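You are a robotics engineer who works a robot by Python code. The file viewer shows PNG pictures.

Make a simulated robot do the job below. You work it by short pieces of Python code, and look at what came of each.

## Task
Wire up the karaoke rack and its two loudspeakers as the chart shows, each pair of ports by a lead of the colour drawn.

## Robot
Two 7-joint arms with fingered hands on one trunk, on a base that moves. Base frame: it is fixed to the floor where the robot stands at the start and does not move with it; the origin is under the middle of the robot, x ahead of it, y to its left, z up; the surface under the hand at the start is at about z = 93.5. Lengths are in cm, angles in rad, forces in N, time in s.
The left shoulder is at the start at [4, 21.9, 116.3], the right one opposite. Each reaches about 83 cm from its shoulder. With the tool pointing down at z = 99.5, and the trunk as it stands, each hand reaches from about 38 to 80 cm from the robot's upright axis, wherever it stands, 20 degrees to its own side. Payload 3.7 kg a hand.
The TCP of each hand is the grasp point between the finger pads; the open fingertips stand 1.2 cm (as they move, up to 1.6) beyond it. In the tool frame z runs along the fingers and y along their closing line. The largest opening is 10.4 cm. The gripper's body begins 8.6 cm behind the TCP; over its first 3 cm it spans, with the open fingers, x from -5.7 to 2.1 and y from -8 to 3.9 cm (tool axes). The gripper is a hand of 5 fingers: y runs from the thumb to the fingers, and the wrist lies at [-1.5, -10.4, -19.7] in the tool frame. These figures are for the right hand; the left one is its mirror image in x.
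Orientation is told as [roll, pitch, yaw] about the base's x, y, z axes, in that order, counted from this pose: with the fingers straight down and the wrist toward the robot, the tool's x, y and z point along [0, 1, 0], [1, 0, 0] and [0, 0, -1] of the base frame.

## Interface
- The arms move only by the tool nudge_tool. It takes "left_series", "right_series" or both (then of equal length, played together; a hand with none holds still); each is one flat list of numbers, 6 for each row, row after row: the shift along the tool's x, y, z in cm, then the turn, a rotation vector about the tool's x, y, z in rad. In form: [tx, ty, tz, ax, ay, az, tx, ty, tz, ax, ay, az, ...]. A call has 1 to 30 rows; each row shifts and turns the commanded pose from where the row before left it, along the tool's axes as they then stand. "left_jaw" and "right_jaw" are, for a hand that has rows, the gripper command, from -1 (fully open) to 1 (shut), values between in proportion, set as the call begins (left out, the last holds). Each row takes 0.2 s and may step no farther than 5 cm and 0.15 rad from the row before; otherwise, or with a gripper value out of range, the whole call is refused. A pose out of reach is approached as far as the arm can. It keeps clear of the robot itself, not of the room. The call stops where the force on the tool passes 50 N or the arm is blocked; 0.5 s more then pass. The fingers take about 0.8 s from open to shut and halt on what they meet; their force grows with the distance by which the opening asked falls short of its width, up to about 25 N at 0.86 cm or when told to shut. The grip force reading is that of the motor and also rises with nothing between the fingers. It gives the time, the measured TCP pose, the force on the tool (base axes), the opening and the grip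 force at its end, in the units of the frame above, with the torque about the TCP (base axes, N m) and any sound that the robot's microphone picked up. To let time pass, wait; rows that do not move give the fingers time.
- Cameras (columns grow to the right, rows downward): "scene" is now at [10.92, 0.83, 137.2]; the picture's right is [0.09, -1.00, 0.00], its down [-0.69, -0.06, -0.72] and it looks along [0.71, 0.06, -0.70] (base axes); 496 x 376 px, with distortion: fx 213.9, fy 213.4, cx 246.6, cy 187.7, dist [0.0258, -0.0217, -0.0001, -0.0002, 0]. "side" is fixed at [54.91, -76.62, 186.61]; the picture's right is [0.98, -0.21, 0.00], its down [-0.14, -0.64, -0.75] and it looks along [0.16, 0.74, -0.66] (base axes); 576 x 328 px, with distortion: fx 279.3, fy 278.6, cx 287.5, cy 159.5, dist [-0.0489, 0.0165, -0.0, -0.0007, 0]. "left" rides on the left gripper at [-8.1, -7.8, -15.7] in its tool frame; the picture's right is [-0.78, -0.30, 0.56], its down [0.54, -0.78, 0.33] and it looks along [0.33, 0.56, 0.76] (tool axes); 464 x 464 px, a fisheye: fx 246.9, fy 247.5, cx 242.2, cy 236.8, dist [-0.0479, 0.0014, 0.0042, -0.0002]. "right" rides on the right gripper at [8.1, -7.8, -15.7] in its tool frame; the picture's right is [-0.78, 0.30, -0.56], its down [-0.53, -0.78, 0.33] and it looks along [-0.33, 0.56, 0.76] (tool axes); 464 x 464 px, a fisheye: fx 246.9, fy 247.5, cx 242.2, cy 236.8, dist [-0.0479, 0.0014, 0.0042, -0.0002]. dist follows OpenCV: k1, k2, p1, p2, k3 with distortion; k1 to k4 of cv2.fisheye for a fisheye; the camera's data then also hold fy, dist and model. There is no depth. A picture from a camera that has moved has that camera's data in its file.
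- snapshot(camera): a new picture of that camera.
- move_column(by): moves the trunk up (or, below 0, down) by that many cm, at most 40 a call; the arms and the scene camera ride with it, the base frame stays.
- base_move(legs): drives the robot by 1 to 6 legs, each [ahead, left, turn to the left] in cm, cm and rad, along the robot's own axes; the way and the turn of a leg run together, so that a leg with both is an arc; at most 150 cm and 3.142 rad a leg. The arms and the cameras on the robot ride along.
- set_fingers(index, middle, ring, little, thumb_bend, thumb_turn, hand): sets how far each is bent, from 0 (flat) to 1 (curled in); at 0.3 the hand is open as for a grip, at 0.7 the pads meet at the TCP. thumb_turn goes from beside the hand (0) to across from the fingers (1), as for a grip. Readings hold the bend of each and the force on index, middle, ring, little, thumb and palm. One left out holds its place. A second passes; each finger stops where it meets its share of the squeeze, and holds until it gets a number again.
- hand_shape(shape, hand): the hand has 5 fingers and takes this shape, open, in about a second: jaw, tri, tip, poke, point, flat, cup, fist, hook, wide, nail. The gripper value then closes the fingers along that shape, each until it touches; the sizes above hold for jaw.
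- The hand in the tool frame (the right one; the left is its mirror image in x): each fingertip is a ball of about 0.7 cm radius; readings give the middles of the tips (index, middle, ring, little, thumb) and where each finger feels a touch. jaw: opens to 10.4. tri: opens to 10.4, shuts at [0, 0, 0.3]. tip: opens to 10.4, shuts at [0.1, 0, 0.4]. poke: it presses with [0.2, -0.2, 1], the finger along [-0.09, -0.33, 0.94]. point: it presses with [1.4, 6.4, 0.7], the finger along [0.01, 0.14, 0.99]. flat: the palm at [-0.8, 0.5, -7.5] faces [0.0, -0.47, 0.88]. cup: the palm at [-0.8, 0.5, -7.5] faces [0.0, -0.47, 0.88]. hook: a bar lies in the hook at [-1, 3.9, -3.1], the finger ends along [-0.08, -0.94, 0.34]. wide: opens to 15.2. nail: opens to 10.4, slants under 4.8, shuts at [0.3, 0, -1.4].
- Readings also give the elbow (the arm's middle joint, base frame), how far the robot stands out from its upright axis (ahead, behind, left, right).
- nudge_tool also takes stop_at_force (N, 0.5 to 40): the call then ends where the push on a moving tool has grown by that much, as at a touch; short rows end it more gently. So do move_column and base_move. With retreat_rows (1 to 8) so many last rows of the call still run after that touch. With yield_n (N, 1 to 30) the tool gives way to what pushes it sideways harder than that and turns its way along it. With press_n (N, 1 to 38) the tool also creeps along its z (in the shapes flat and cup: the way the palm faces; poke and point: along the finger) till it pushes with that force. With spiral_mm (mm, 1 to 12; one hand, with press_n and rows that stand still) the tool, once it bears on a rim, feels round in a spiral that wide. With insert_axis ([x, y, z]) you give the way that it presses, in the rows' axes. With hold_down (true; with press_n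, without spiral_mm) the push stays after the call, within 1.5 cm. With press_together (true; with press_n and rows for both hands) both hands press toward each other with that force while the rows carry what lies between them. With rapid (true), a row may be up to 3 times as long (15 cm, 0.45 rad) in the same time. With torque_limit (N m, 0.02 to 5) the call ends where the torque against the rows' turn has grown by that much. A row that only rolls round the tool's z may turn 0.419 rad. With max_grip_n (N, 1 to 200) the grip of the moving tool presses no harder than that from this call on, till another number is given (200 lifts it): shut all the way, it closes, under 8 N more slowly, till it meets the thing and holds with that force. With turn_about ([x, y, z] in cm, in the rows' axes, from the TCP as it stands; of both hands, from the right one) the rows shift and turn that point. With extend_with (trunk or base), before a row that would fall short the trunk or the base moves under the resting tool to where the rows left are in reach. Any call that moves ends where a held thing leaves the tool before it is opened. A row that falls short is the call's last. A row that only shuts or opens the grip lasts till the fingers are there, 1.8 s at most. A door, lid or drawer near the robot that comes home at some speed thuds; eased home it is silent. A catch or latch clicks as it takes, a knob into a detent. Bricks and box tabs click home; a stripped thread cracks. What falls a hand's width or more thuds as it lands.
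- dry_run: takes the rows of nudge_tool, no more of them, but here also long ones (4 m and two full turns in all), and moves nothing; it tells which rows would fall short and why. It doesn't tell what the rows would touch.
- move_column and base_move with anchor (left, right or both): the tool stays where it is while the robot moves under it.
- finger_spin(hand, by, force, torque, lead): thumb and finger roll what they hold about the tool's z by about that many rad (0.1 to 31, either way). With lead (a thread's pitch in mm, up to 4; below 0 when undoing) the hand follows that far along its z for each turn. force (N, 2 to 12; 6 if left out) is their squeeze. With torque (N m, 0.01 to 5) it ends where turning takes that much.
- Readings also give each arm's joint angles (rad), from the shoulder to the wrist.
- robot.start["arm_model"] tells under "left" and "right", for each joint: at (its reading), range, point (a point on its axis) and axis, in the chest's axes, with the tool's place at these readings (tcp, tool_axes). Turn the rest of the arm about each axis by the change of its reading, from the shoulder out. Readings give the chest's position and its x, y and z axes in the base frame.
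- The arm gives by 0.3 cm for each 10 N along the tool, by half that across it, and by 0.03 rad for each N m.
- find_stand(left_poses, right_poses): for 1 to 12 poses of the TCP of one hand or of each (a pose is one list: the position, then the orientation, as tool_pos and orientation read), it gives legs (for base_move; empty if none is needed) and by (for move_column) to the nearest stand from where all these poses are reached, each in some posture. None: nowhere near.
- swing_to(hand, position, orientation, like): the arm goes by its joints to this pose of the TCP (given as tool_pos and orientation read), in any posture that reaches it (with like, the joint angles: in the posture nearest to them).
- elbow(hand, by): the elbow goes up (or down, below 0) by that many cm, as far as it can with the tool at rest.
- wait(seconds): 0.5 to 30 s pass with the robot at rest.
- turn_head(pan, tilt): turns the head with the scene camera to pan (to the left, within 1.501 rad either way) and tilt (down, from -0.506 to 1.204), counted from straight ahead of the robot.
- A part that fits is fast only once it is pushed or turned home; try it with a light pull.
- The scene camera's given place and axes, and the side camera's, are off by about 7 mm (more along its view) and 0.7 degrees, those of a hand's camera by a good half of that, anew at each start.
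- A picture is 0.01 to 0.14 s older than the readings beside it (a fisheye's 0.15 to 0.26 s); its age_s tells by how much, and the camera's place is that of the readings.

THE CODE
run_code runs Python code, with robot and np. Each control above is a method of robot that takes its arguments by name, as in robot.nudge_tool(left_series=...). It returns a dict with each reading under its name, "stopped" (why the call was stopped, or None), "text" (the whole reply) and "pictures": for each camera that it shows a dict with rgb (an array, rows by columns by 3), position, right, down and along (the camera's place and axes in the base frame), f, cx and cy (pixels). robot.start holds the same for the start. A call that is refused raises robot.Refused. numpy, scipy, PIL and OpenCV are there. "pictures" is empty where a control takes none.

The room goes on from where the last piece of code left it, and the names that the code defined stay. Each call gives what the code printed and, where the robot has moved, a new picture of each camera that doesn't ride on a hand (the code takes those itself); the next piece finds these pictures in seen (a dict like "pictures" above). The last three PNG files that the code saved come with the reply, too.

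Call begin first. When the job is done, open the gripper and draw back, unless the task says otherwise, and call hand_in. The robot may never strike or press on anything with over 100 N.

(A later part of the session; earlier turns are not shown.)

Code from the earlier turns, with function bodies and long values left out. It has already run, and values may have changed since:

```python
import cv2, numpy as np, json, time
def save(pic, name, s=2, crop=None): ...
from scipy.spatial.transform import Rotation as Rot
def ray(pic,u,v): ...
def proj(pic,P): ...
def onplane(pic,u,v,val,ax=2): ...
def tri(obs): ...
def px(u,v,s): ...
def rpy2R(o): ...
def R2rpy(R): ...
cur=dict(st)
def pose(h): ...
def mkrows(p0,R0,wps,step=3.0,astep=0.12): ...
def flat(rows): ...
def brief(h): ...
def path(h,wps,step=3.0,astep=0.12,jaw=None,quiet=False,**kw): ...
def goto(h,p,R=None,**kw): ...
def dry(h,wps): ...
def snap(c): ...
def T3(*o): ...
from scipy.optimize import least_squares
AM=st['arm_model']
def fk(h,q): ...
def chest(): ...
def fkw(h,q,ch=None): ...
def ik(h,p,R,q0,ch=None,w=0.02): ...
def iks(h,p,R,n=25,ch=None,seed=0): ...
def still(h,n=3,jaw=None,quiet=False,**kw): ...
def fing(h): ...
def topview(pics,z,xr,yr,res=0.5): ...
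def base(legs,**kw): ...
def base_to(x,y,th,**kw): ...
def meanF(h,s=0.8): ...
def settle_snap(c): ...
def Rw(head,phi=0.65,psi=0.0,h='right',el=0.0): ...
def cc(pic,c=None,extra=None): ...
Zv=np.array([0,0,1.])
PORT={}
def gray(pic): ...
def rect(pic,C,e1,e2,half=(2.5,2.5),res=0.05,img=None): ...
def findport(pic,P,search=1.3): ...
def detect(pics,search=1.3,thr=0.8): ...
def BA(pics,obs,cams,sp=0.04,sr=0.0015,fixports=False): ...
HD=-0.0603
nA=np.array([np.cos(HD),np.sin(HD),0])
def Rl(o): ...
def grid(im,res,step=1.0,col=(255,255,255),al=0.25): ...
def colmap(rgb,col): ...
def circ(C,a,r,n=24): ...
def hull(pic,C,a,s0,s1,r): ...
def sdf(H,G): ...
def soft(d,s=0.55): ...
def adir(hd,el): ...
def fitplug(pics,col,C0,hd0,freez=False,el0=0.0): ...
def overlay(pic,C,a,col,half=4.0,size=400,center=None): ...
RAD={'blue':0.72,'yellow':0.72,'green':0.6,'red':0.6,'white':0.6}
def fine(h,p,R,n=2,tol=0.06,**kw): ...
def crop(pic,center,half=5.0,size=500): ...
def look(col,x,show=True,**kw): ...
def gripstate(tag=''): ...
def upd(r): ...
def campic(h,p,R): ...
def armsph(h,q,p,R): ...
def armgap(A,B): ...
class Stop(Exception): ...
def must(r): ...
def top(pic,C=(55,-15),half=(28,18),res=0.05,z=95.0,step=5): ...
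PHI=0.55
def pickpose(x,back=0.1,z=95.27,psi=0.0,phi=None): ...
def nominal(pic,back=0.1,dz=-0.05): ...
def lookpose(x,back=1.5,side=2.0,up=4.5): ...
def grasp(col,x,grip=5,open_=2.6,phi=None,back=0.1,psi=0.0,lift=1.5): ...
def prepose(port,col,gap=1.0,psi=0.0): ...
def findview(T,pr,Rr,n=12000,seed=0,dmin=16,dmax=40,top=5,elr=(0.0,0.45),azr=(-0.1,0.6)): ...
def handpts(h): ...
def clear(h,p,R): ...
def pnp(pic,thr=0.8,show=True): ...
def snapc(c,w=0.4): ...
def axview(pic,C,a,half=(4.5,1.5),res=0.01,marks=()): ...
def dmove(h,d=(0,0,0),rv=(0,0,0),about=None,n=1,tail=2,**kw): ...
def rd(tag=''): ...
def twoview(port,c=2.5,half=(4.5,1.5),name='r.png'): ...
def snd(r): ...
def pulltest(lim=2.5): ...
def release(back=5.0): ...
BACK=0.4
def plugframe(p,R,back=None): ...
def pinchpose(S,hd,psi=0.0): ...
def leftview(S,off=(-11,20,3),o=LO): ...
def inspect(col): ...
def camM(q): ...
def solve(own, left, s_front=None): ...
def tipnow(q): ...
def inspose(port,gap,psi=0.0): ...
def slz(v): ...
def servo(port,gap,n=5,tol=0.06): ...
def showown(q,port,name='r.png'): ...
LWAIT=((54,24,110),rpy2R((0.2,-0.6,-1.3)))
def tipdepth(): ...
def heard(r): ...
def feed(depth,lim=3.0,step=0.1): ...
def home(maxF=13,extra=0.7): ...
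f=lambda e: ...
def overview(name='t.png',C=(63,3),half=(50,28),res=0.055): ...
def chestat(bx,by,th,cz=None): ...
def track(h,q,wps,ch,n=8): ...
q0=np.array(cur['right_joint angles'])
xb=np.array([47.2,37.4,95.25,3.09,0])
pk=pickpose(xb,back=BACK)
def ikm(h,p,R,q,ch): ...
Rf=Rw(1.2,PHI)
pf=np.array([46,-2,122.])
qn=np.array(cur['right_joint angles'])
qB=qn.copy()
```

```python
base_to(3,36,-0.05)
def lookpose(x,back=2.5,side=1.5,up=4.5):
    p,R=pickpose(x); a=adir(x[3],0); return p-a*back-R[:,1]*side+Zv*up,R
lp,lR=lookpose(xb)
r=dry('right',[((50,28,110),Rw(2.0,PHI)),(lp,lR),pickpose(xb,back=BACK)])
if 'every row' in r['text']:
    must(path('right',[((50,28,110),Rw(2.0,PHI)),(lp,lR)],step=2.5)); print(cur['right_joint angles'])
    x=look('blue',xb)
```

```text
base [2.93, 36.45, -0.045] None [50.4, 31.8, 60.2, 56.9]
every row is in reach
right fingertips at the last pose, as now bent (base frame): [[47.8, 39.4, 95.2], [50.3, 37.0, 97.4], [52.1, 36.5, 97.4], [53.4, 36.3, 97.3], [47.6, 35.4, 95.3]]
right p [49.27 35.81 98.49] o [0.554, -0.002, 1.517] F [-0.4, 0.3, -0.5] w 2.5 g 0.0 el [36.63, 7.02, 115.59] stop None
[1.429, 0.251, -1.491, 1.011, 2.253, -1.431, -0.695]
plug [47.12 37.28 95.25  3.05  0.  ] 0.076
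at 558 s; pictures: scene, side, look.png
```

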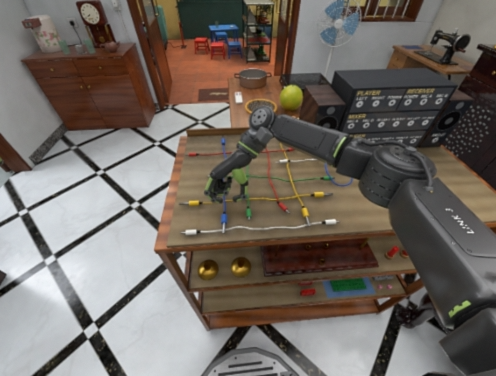

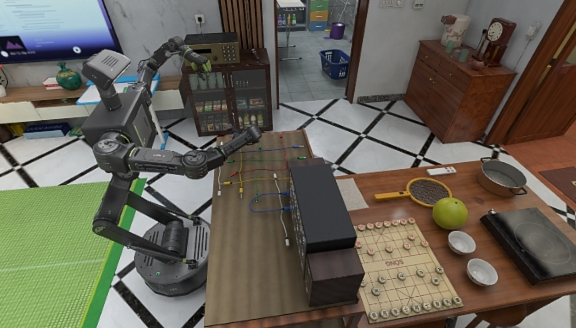

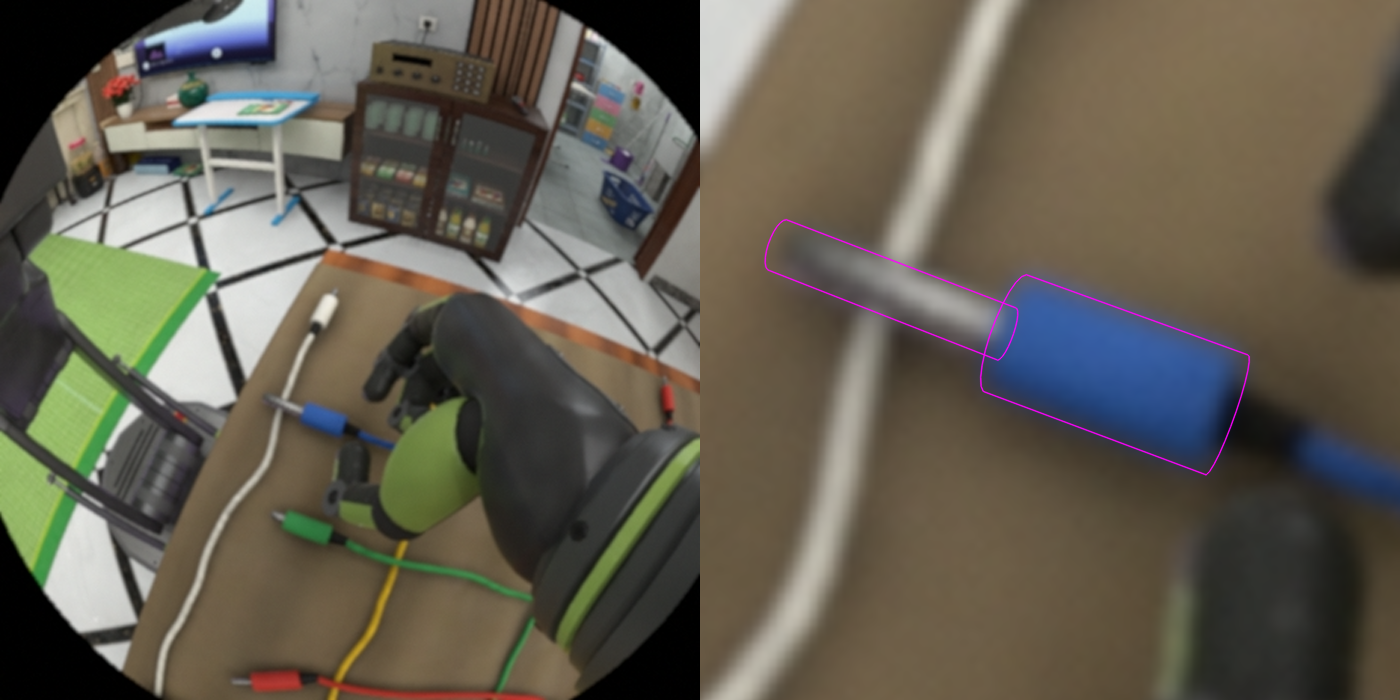

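```python
def grasp(col,x,grip=5,open_=2.6,phi=None,back=None,psi=0.0,lift=1.5,firm=8):
    back=BACK if back is None else back
    p,R=pickpose(x,back=back,phi=phi,psi=psi); ax=(R.T@-Zv).tolist()
    must(goto('right',p+[0,0,2.0],R,quiet=True,jaw=1-open_/5.2,step=1.5,stop_at_force=6))
    fine('right',p+[0,0,1.0],R,n=2,tol=0.1)
    r=goto('right',p+[0,0,0.05],R,step=0.15,stop_at_force=3,quiet=True); print('down',pose('right')[0]-p,r['stopped'])
    still('right',3,quiet=True,press_n=2,insert_axis=ax); gripstate('press')
    for k in range(3):
        still('right',7,jaw=1,max_grip_n=grip,quiet=True,press_n=2,insert_axis=ax); gripstate('shut')
        if not firm: break
        still('right',3,jaw=1,max_grip_n=firm,quiet=True); gripstate('firm')
        if cur['right_finger_force']>firm-1.2 or k==2: break
        still('right',3,jaw=1-(2*RAD[col]+0.1)/5.2,quiet=True)
    a1=cc(snap('right'))
    p0,_=pose('right'); must(goto('right',p0+[0,0,lift],R,step=0.4,quiet=True)); still('right',2,quiet=True); gripstate('lifted')
    return a1,cc(snap('right'))
def held(q,col,size=600): 
    C,ax,_,_=plugframe(q['tp'],q['tR']); return overlay(q,C,ax,col,size=size)
a1,a2=grasp('blue',x)
wp=[pinchpose((50,37,108),2.7),pinchpose((55,36,119),2.2),pinchpose((57,34,127),1.7),pinchpose((55,30,135),1.2)]
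r=dry('right',wp)
save(np.hstack([held(q,'blue') for q in (a1,a2)]),'r.png',1)
```

```text
down [ 0.04 -0.13  0.06] None
press w 2.59 g 0.1 ff [0.0, 0.1, 0.1, 0.1, 0.0] idx [ 0.15  2.01 -1.5 ] th [ 0.26 -2.09 -1.53] touch [] z 93.87 F [0.56, 0.6, 1.58]
shut w 0.76 g 5.0 ff [6.6, 0.0, 0.1, 0.1, 5.6] idx [ 0.35  0.98 -1.35] th [ 0.28 -1.47 -1.45] touch [[0.31, 0.55, -1.35], [0.21, -0.83, -1.34]] z 93.84 F [0.38, 1.31, 1.9]
firm w 0.74 g 7.9 ff [9.5, 0.1, 0.0, 0.0, 8.6] idx [ 0.24  1.06 -1.27] th [ 0.25 -1.21 -1.55] touch [[0.32, 0.45, -1.3], [0.28, -0.83, -1.36]] z 93.9 F [-0.12, 1.35, 2.41]
lifted w 0.73 g 8.5 ff [8.8, 0.0, 0.0, 0.0, 8.9] idx [ 0.24  1.06 -1.27] th [ 0.25 -1.21 -1.55] touch [[0.32, 0.54, -1.36], [0.25, -0.75, -1.45]] z 95.43 F [0.08, -0.05, 0.0]
every row is in reach
right fingertips at the last pose, as now bent (base frame): [[55.9, 29.8, 134.8], [53.6, 27.1, 138.0], [52.8, 25.5, 137.8], [52.2, 24.4, 137.6], [53.7, 30.5, 135.0]]
at 569 s; pictures: scene, side, r.png
```

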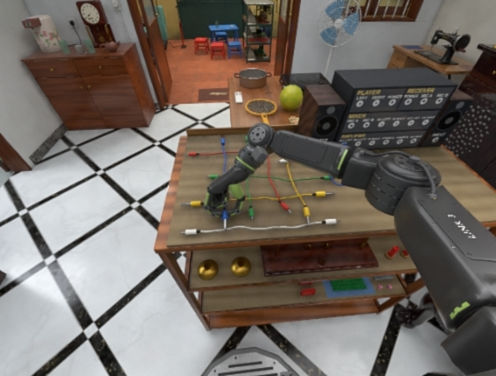

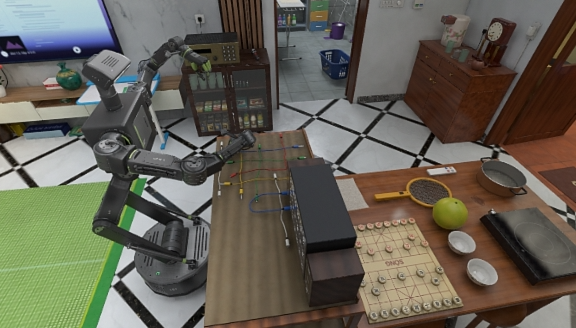

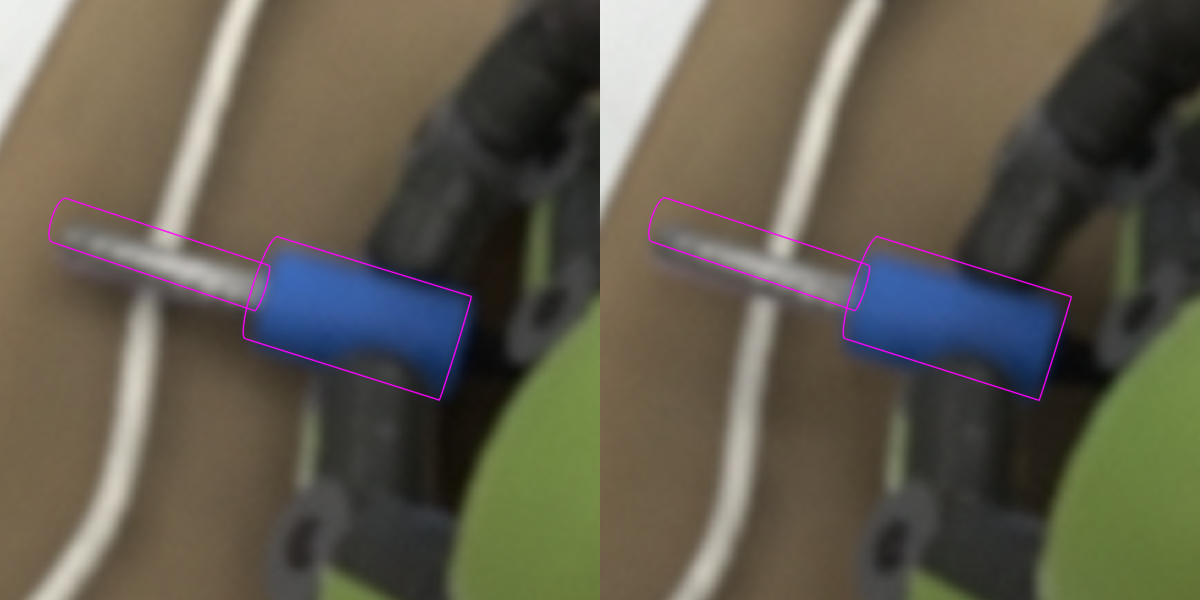

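```python
must(path('right',wp,step=1.2,astep=0.08)); still('right',3,quiet=True); gripstate('up')
upd(robot.turn_head(pan=-0.1,tilt=0.7))
a=cc(snap('right')); save(np.hstack([held(a,'blue',700),cv2.resize(snap('scene')['rgb'],(924,700),interpolation=cv2.INTER_CUBIC)]),'r.png',1)
```

```text
right p [ 55.19  30.52 133.41] o [0.546, 0.004, -0.365] F [-0.4, -0.3, -0.5] w 0.73 g 8.1 el [23.91, 0.74, 142.41] stop None
up w 0.73 g 7.7 ff [8.6, 0.0, 0.0, 0.1, 8.5] idx [ 0.24  1.06 -1.27] th [ 0.25 -1.21 -1.55] touch [[0.27, 0.48, -1.28], [0.32, -0.83, -1.52]] z 133.39 F [0.2, 0.06, -0.2]
at 579 s; pictures: scene, side, r.png
```

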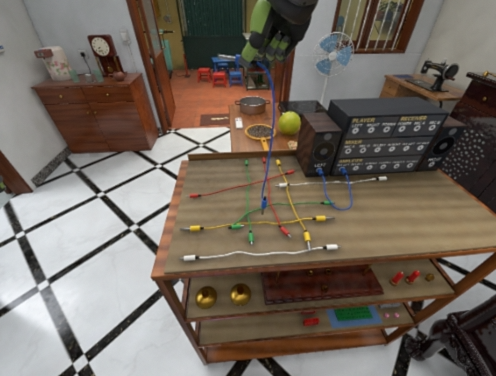

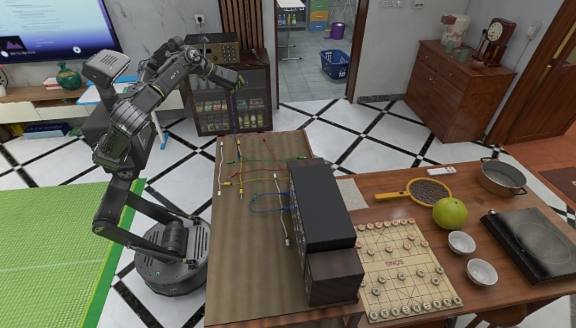

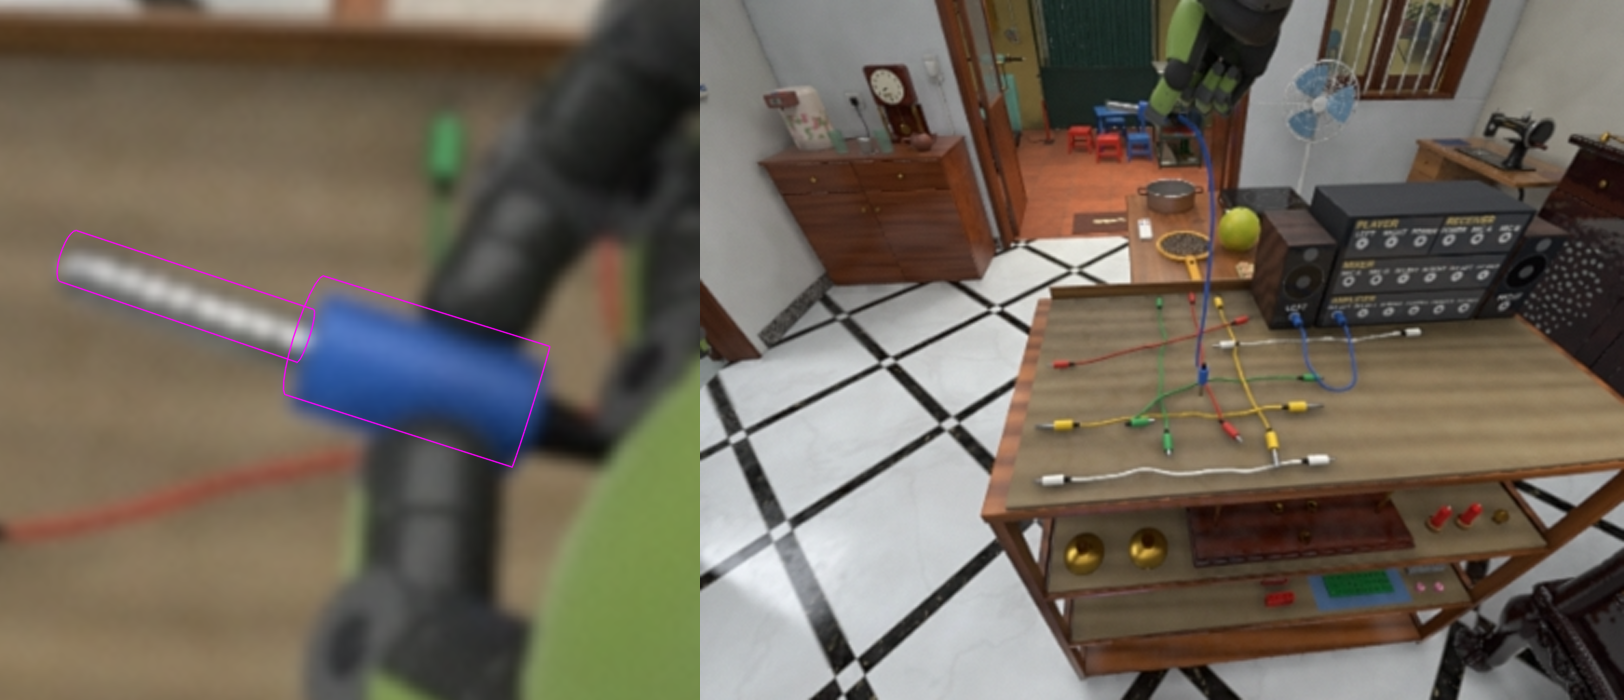

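```python
must(path('right',[pinchpose((53,10,136),0.9)],step=1.5,astep=0.08))
base_to(3,18,-0.05); upd(robot.wait(seconds=1)); p,R=pose('right'); print(p)
must(path('right',[pinchpose((53,-8,134),0.7),pinchpose((54,-16,126),0.7),pinchpose((56,-25,112),0.7),pinchpose((56,-25,103),0.7)],step=1.2,astep=0.08)); still('right',2,quiet=True); gripstate('laid')
S=np.array([56,-25,103.])
lp,lR=leftview((56,-16,103),(-11,22,3))
r=dry('left',[(lp+[-4,12,8],lR),(lp,lR)])
upd(robot.turn_head(pan=-0.25,tilt=0.8)); q=overview()
```

```text
right p [ 53.22  10.41 134.83] o [0.548, -0.002, -0.673] F [0.2, -1.1, -0.1] w 0.73 g 8.6 el [16.64, -8.97, 139.05] stop None
base [3.14, 18.0, -0.052] None [55.3, 31.8, 60.0, 52.2]
[ 53.21  -8.24 134.87]
right p [ 56.23 -24.74 101.73] o [0.547, 0.003, -0.871] F [-0.1, 1.5, 0.3] w 0.73 g 8.3 el [13.58, -34.95, 122.51] stop None
laid w 0.73 g 8.1 ff [8.0, 0.0, 0.1, 0.0, 8.1] idx [ 0.24  1.06 -1.27] th [ 0.25 -1.21 -1.55] touch [[0.34, 0.47, -1.32], [0.33, -0.74, -1.36]] z 101.74 F [-0.26, 0.3, 0.17]
every row is in reach
left fingertips at the last pose, as now bent (base frame): [[60.2, -7.1, 102.9], [58.5, -2.5, 105.5], [59.6, -1.2, 106.3], [60.3, -0.4, 107.0], [59.8, -4.8, 101.0]]
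at 599 s; pictures: scene, side, t.png
```

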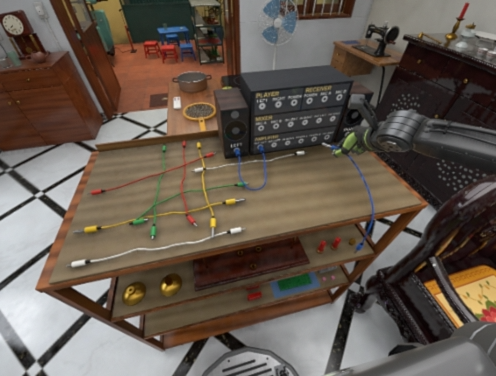

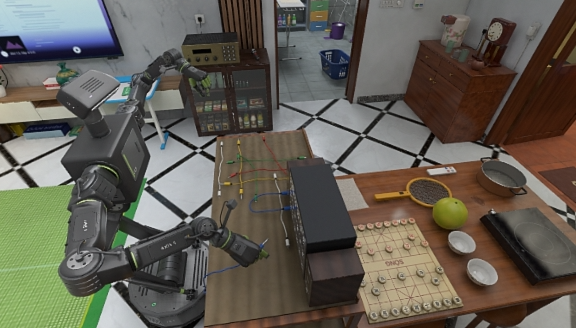

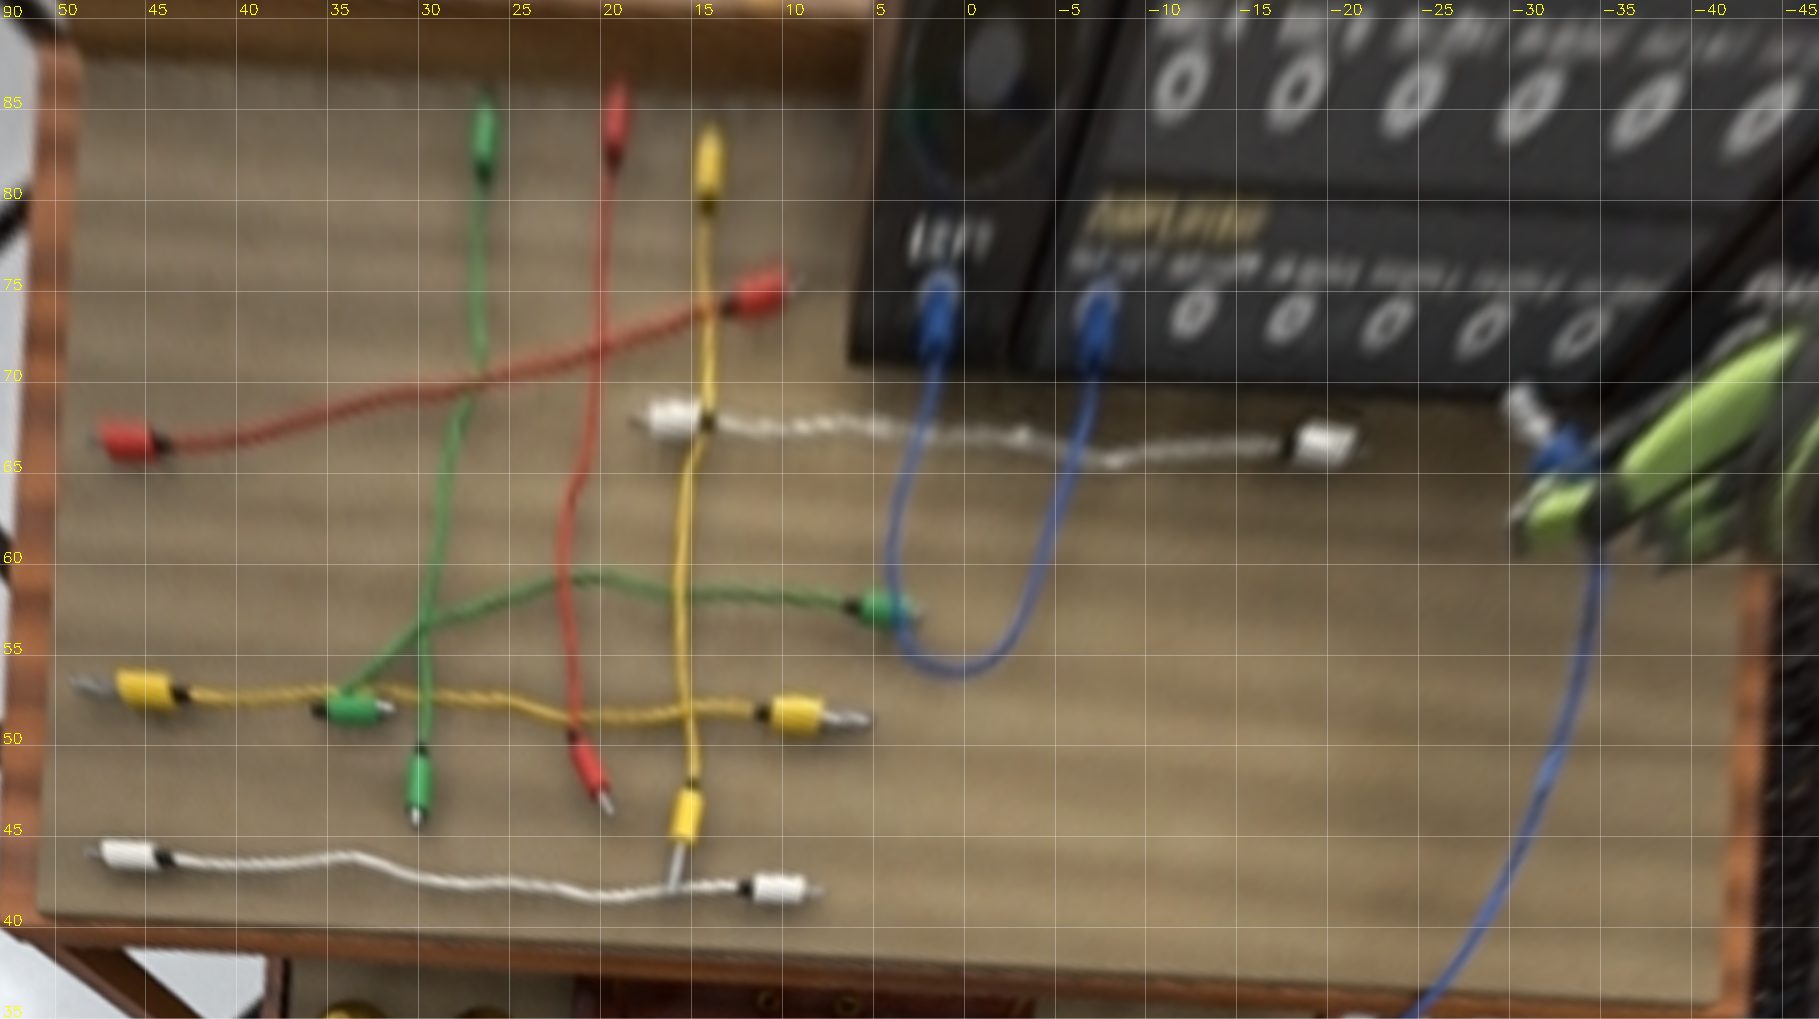

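```python
must(path('left',[(lp+[-4,12,8],lR),(lp,lR)],step=3))
inspect('blue')
must(path('left',[(lp+[-3,8,6],lR),LWAIT],step=3))
```

```text
left p [ 59.92  -5.52 102.43] o [0.364, -0.725, -1.432] F [0.0, 0.8, 0.2] w 1.52 g 0.1 el [38.59, 40.39, 111.08] stop None
dist 32.8 M [[0.91, -0.42], [-0.1, 1.0]]
left p [ 53.82  23.87 109.83] o [0.196, -0.603, -1.301] F [-0.2, -0.1, 1.1] w 1.52 g 0.1 el [27.3, 65.07, 117.53] stop None
at 607 s; pictures: scene, side, insp.png
```

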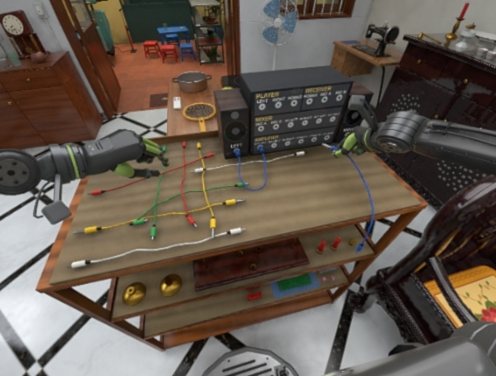

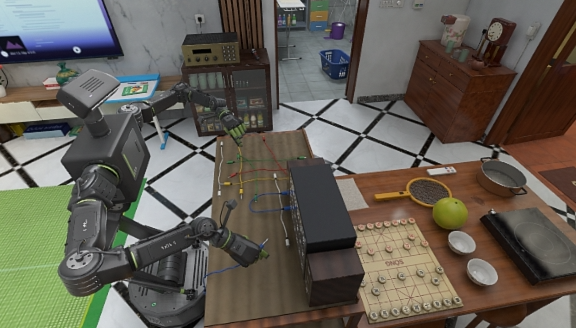

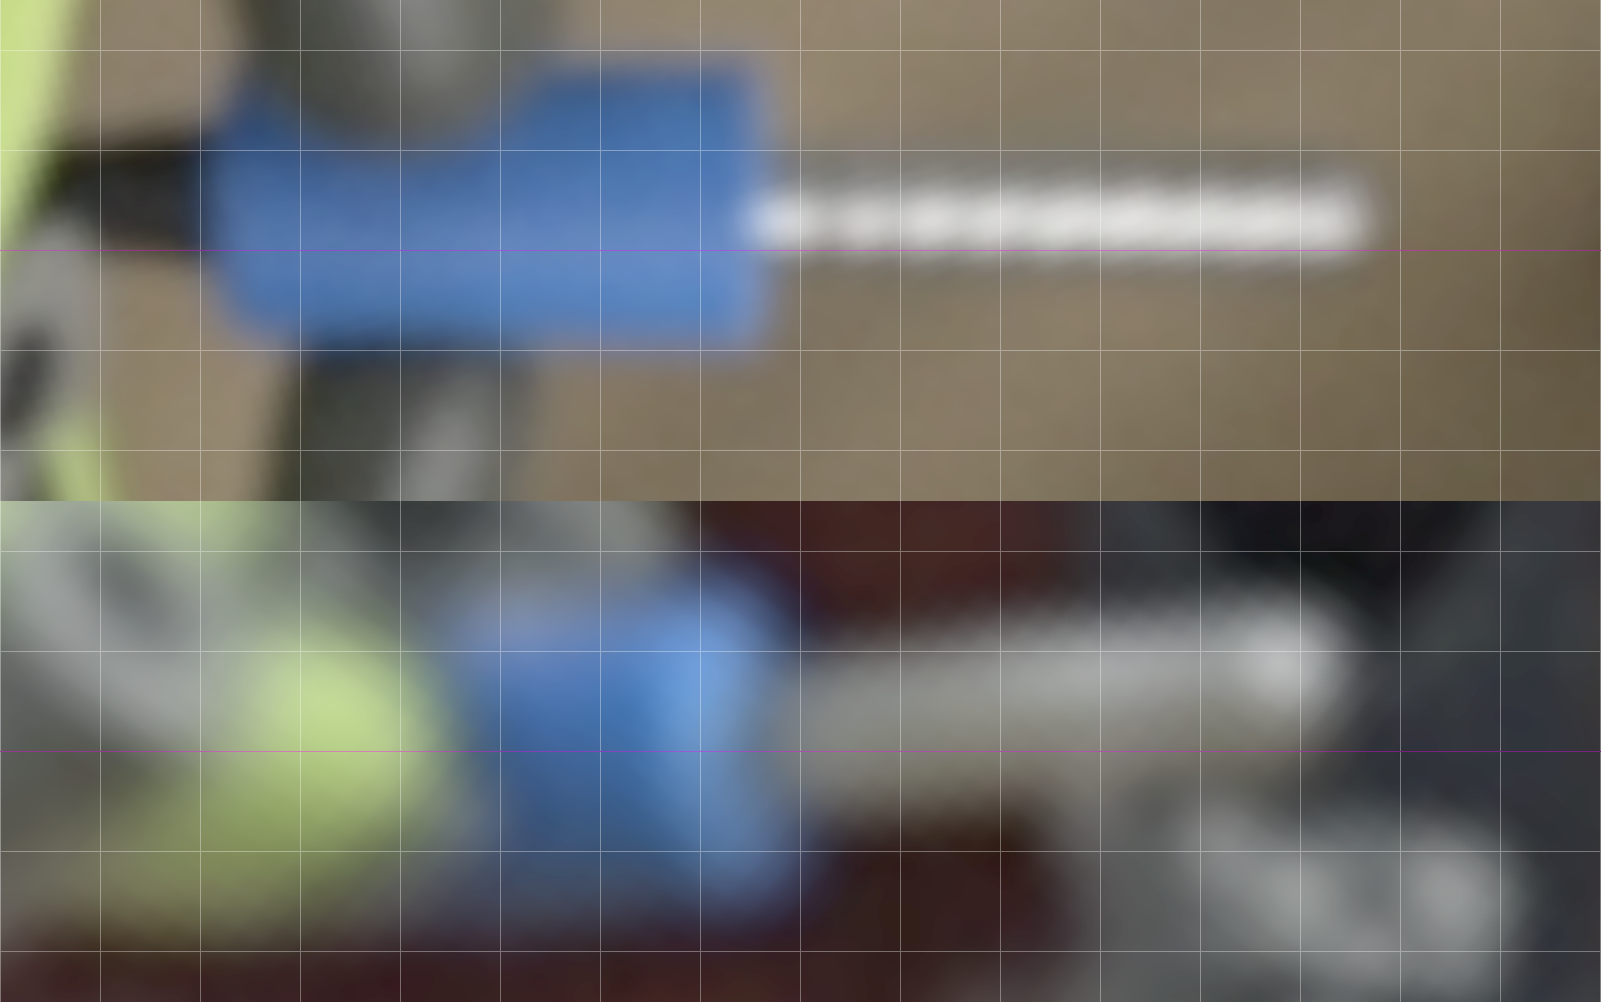

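```python
solve([(490,203),(1370,208)],[(490,762),(1340,680)])
wp=[pinchpose((48,-23,116),0.5),pinchpose((47,-21,128),0.4),pinchpose((50,-18,135),0.2),pinchpose((60,-8,135),0.0)]
r=dry('right',wp+[pinchpose((60,-20,125),-0.1),pinchpose((60,-31,114),-0.1),pinchpose((60,-36,103),-0.1)])
must(path('right',wp,step=1.2,astep=0.08)); upd(robot.wait(seconds=2)); gripstate('hang')
save(snap('scene'),'s.png',2)
```

```text
in hand: centre [-0.06  0.24 -0.04] dir [0.994, 0.038, 0.099] tip [4.27 0.4  0.39]
every row is in reach
right fingertips at the last pose, as now bent (base frame): [[60.0, -37.0, 102.8], [56.7, -35.4, 106.0], [55.0, -35.1, 105.8], [53.8, -34.8, 105.6], [60.1, -34.7, 103.0]]
right p [ 60.44  -7.7  133.64] o [0.555, -0.001, -1.567] F [-0.3, -0.6, -1.0] w 0.65 g 8.3 el [26.29, -15.14, 141.65] stop None
hang w 0.64 g 8.3 ff [7.5, 0.0, 0.0, 0.1, 7.3] idx [ 0.24  1.06 -1.27] th [ 0.47 -1.35 -1.56] touch [[0.37, 0.54, -1.31], [0.26, -0.81, -1.35]] z 133.66 F [0.05, 0.08, -0.23]
at 619 s; pictures: scene, side, s.png
```

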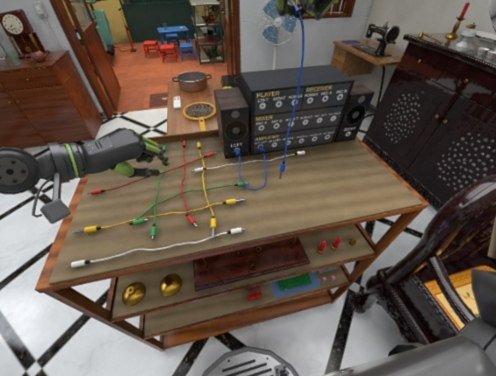

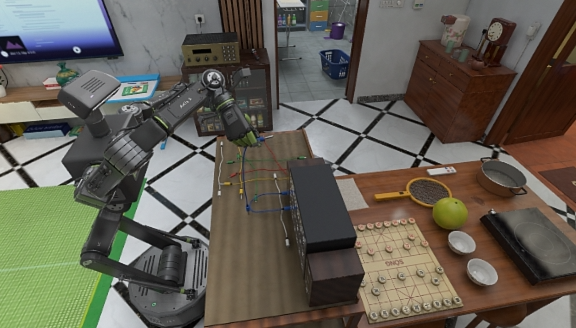

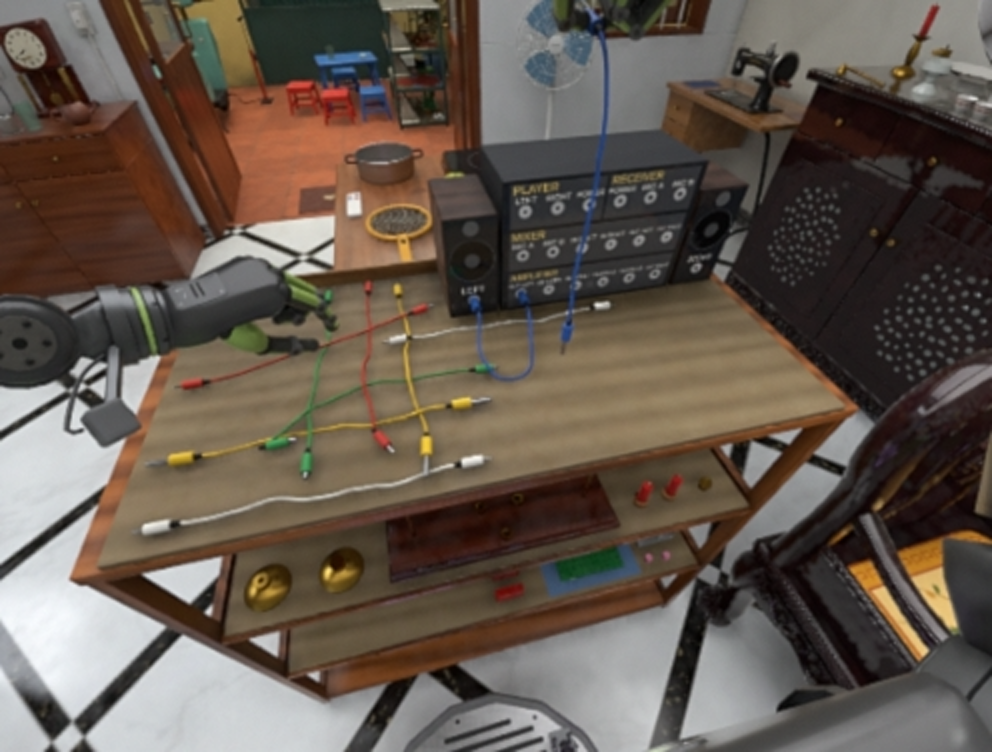

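```python
must(path('right',[pinchpose((60,-11,130),-0.1),pinchpose((60,-22,122),-0.1),pinchpose((60,-31,113),-0.1),pinchpose((60,-36,103),-0.1)],step=1.2,astep=0.08)); still('right',2,quiet=True); gripstate('laid')
q=overview()
must(goto('right',*pinchpose((59,-35,102),0.45),step=1.2,astep=0.08))
lp,lR=leftview((58,-17,103),(-11,22,3))
r=dry('left',[(lp+[-4,12,8],lR),(lp,lR)])
must(path('left',[(lp+[-4,12,8],lR),(lp,lR)],step=3))
inspect('blue')
must(path('left',[(lp+[-3,8,6],lR),LWAIT],step=3))
```

```text
right p [ 60.4  -36.27 101.47] o [0.546, -0.002, -1.674] F [-0.3, 0.2, -0.2] w 0.62 g 8.0 el [21.9, -30.9, 124.58] stop None
laid w 0.62 g 7.9 ff [9.1, 0.1, 0.0, 0.1, 9.1] idx [ 0.33  0.96 -1.35] th [ 0.29 -1.48 -1.49] touch [[0.28, 0.54, -1.32], [0.28, -0.78, -1.34]] z 101.51 F [-0.14, 0.04, -0.1]
right p [ 59.62 -34.85 100.72] o [0.559, -0.004, -1.121] F [0.2, 0.5, 0.1] w 0.62 g 7.6 el [15.98, -34.41, 123.3] stop None
every row is in reach
left fingertips at the last pose, as now bent (base frame): [[62.3, -7.9, 102.9], [60.7, -3.4, 105.5], [61.7, -2.1, 106.3], [62.4, -1.3, 107.0], [61.9, -5.7, 101.0]]
left p [ 62.18  -6.56 102.42] o [0.359, -0.727, -1.428] F [-0.7, -1.0, 0.0] w 1.52 g 0.0 el [39.49, 38.37, 115.21] stop None
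dist 41.6 M [[0.91, -0.41], [-0.1, 0.99]]
left p [ 53.68  23.93 109.94] o [0.204, -0.609, -1.299] F [0.7, 0.7, 0.4] w 1.52 g 0.1 el [27.1, 64.88, 116.96] stop None
at 640 s; pictures: scene, side, t.png, insp.png
```

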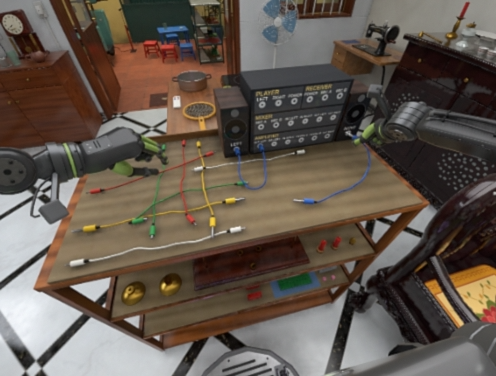

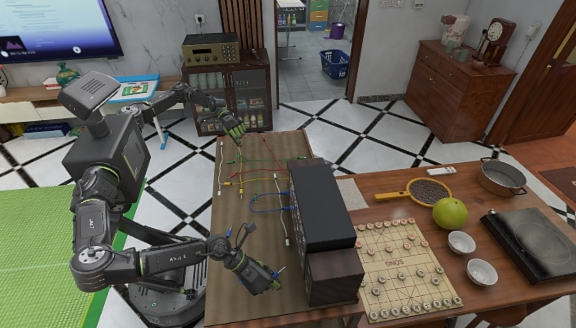

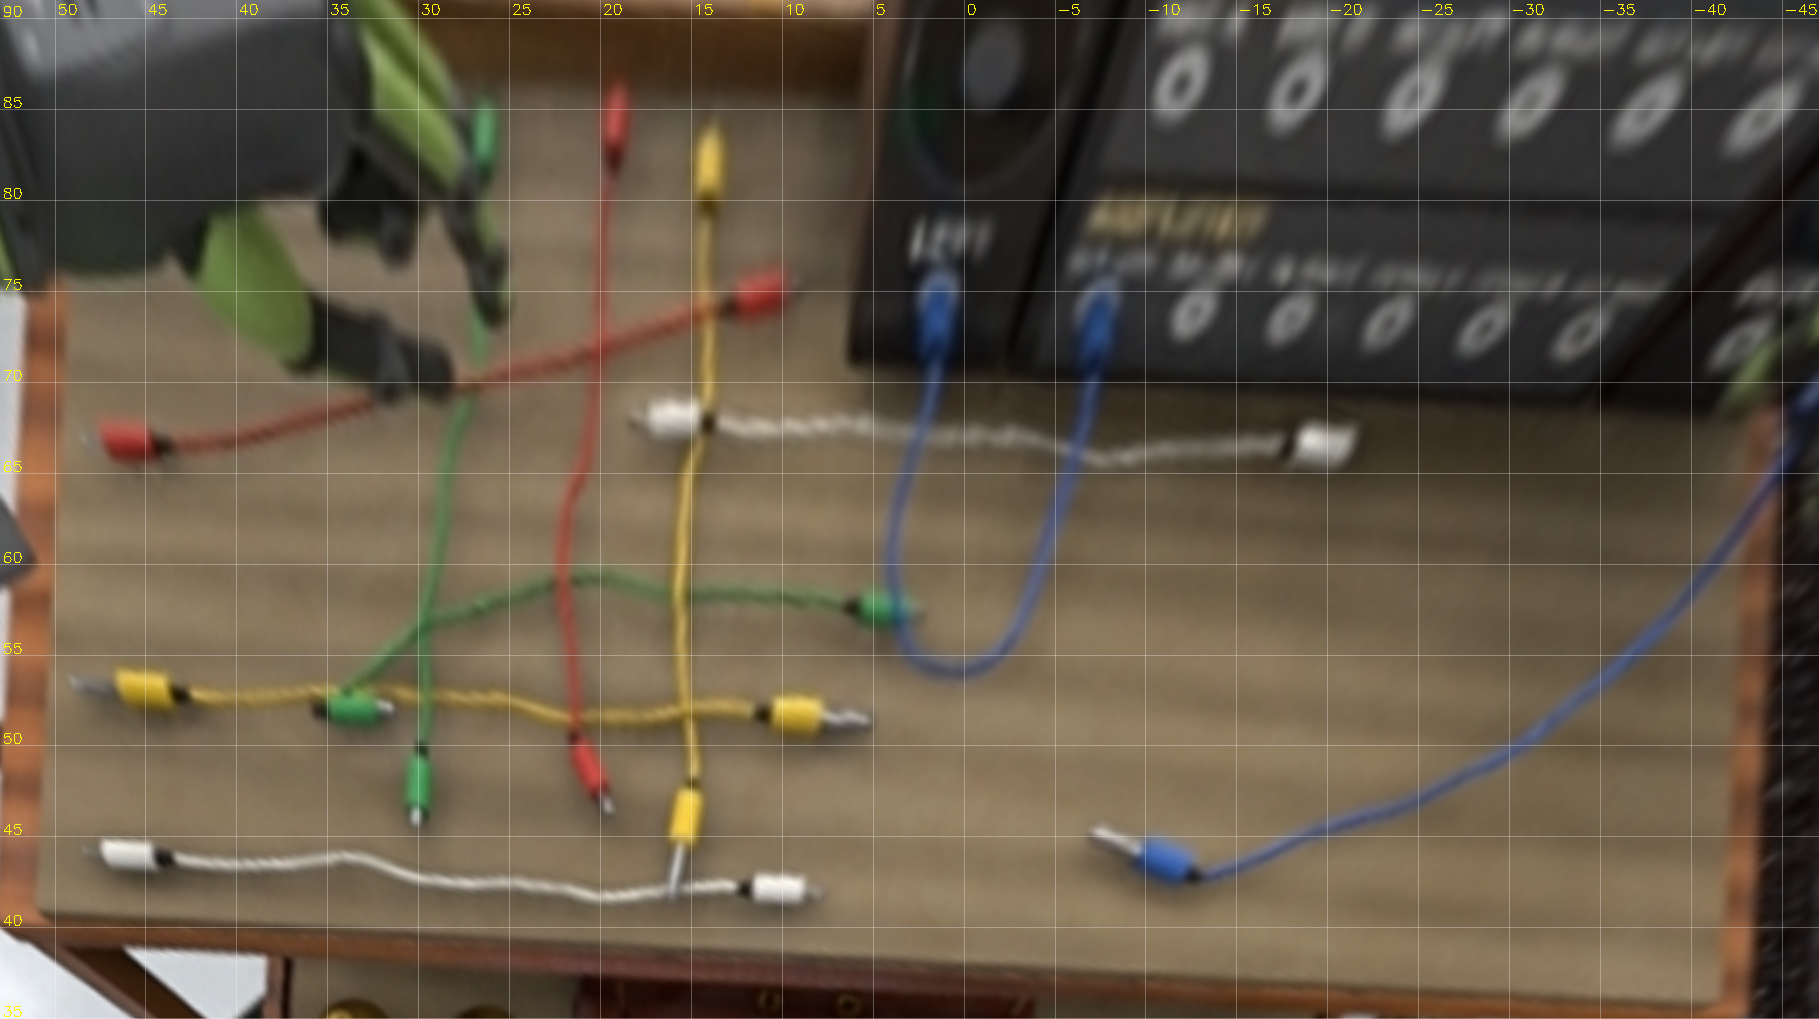

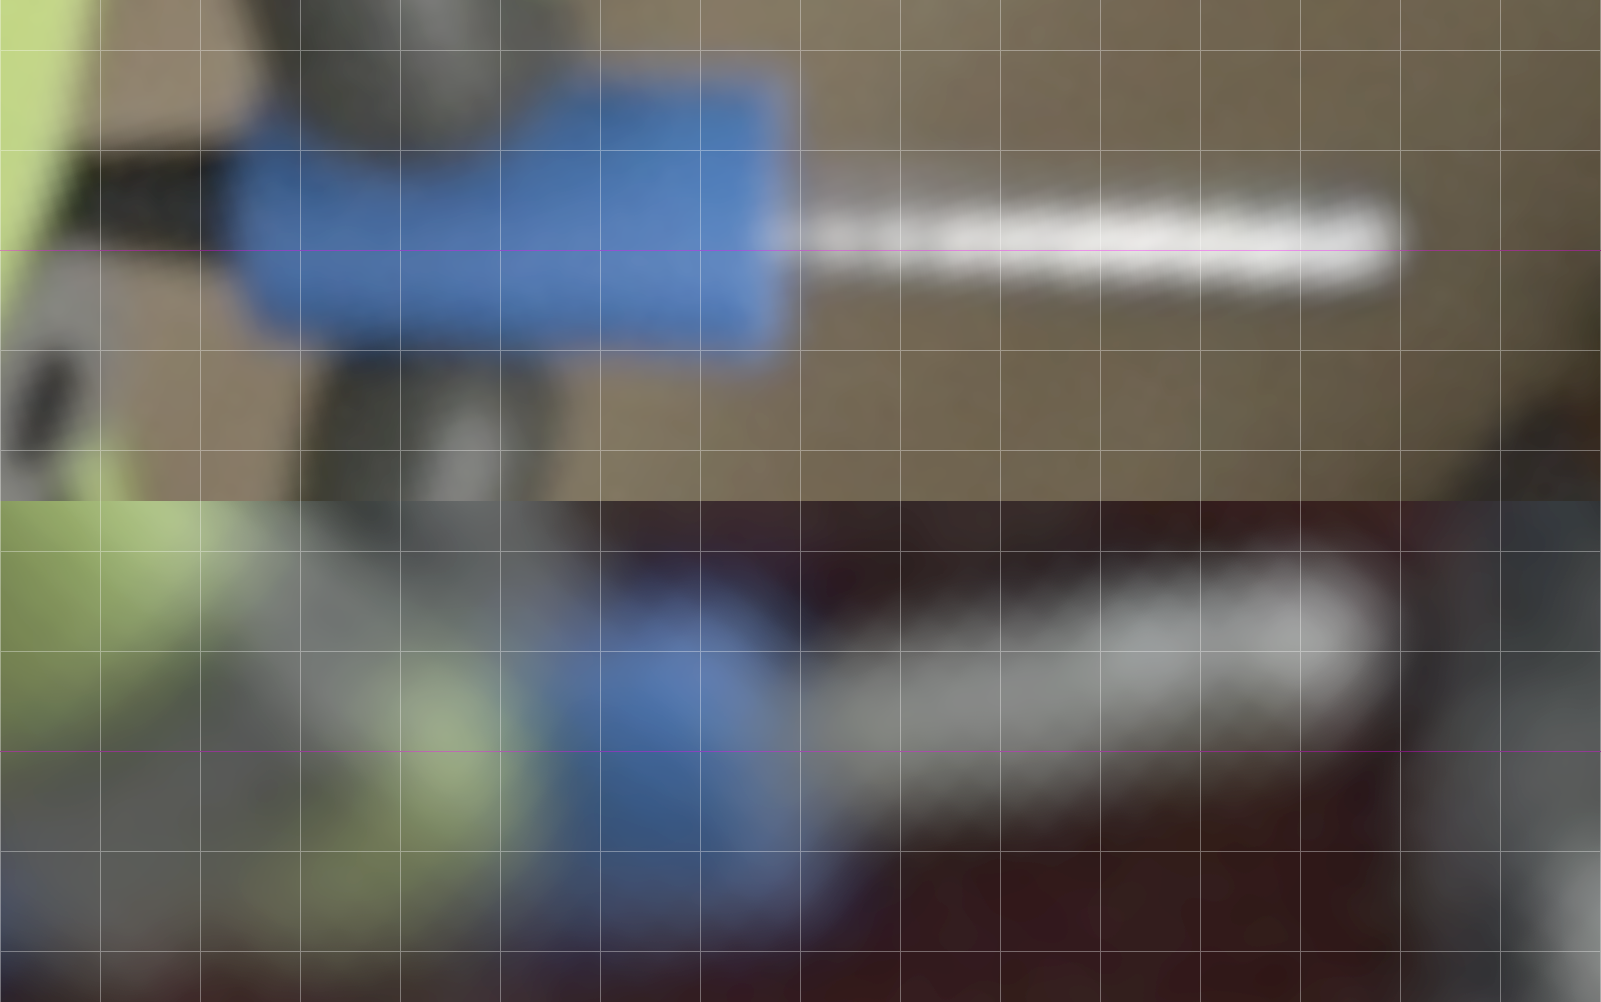

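```python
solve([(505,208),(1400,243)],[(505,809),(1380,640)])
CURP='SR'; p,R=inspose(CURP,1.0,psi=0.45); print(p,clear('right',p,R),clear('right',p+nA*4.4,R))
r=dry('right',[(p-nA*2.5+Zv*1.5,R),(p,R),(p+nA*4.5,R)])
if 'every row' in r['text']:
    must(path('right',[(p-nA*2.5+Zv*1.5,R),(p,R)],step=1.2,astep=0.08)); print(cur['right_joint angles'])
    q,e=servo(CURP,0.6); gripstate(); showown(q,CURP); save(q,'l.png',2)
```

```text
in hand: centre [ 0.04  0.11 -0.28] dir [0.98, 0.043, 0.193] tip [4.31 0.29 0.56]
[ 63.08 -38.56  96.9 ] (2.8, 1.8) (0.4, 1.8)
right hand would fall short: row 3 (row 3: the arm is stretched; short by 2.0 cm and 0.0 rad; no clear posture reaches the last pose from here; it does with the base 10.0 cm ahead and 0.0 to the left; it does with the tool turned by [-0.052, -0.471, -0.227] rad about the base axes; with extend_with the robot looks for a place from which the rows are in reach)
right fingertips at the last pose, as now bent (base frame): [[67.3, -40.3, 97.6], [64.6, -40.6, 101.5], [62.9, -40.3, 101.8], [61.6, -40.1, 101.9], [67.4, -38.3, 98.7]]
at 640 s; pictures: scene, side
```

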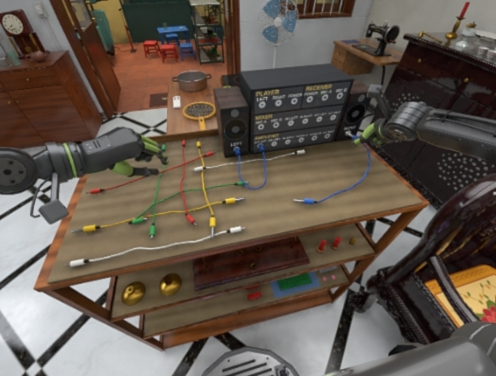

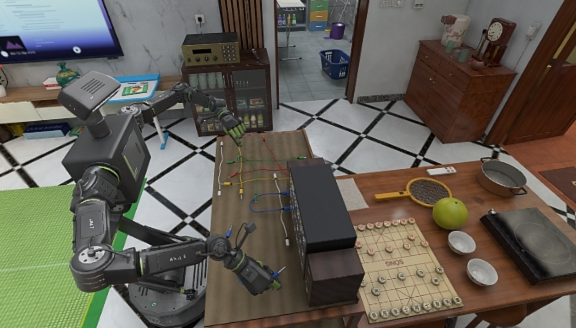

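```python
base_to(4,7,-0.05,anchor='right'); brief('right'); gripstate()
r=dry('right',[(p-nA*2.5+Zv*1.5,R),(p,R),(p+nA*4.5,R)])
if 'every row' in r['text']:
    must(path('right',[(p-nA*2.5+Zv*1.5,R),(p,R)],step=1.2,astep=0.08)); print(cur['right_joint angles'])
    q,e=servo(CURP,0.6); gripstate(); showown(q,CURP); save(q,'l.png',2)
```

```text
base [3.69, 6.85, -0.054] None [59.5, 31.7, 55.1, 57.6]
right p [ 59.56 -34.63 100.66] o [0.553, 0.001, -1.121] F [0.0, 0.4, 0.1] w 0.62 g 8.2 el [19.16, -43.96, 123.85] stop None
 w 0.62 g 8.2 ff [8.8, 0.0, 0.0, 0.0, 8.6] idx [ 0.33  0.96 -1.35] th [ 0.28 -1.42 -1.48] touch [[0.33, 0.53, -1.16], [0.25, -0.82, -1.3]] z 100.66 F [-0.3, 0.03, 0.14]
every row is in reach
right fingertips at the last pose, as now bent (base frame): [[67.2, -40.2, 97.7], [64.5, -40.6, 101.6], [62.8, -40.3, 101.8], [61.5, -40.1, 101.9], [67.3, -38.2, 98.8]]
right p [ 62.96 -38.37  96.83] o [0.335, 0.447, -1.677] F [-0.4, 0.4, -1.1] w 0.62 g 8.1 el [26.44, -40.07, 123.32] stop None
[1.761, 0.904, -1.981, 1.204, 1.461, -1.194, 2.149]
 tip [-1.23  0.22  0.01] by readings [-1.15  0.18 -0.03] dir [0.002, 0.003]
 tip [-0.55 -0.13 -0.01] by readings [-0.53 -0.25 -0.02] dir [0.002, 0.004]
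 tip [-0.54 -0.02 -0.06] by readings [-0.47 -0.16  0.1 ] dir [0.002, 0.002]
 w 0.62 g 8.3 ff [8.7, 0.0, 0.1, 0.1, 8.3] idx [ 0.33  0.96 -1.35] th [ 0.28 -1.42 -1.48] touch [[0.31, 0.54, -1.22], [0.26, -0.8, -1.33]] z 97.0 F [0.2, -0.11, -0.11]
at 649 s; pictures: scene, side, r.png, l.png
```

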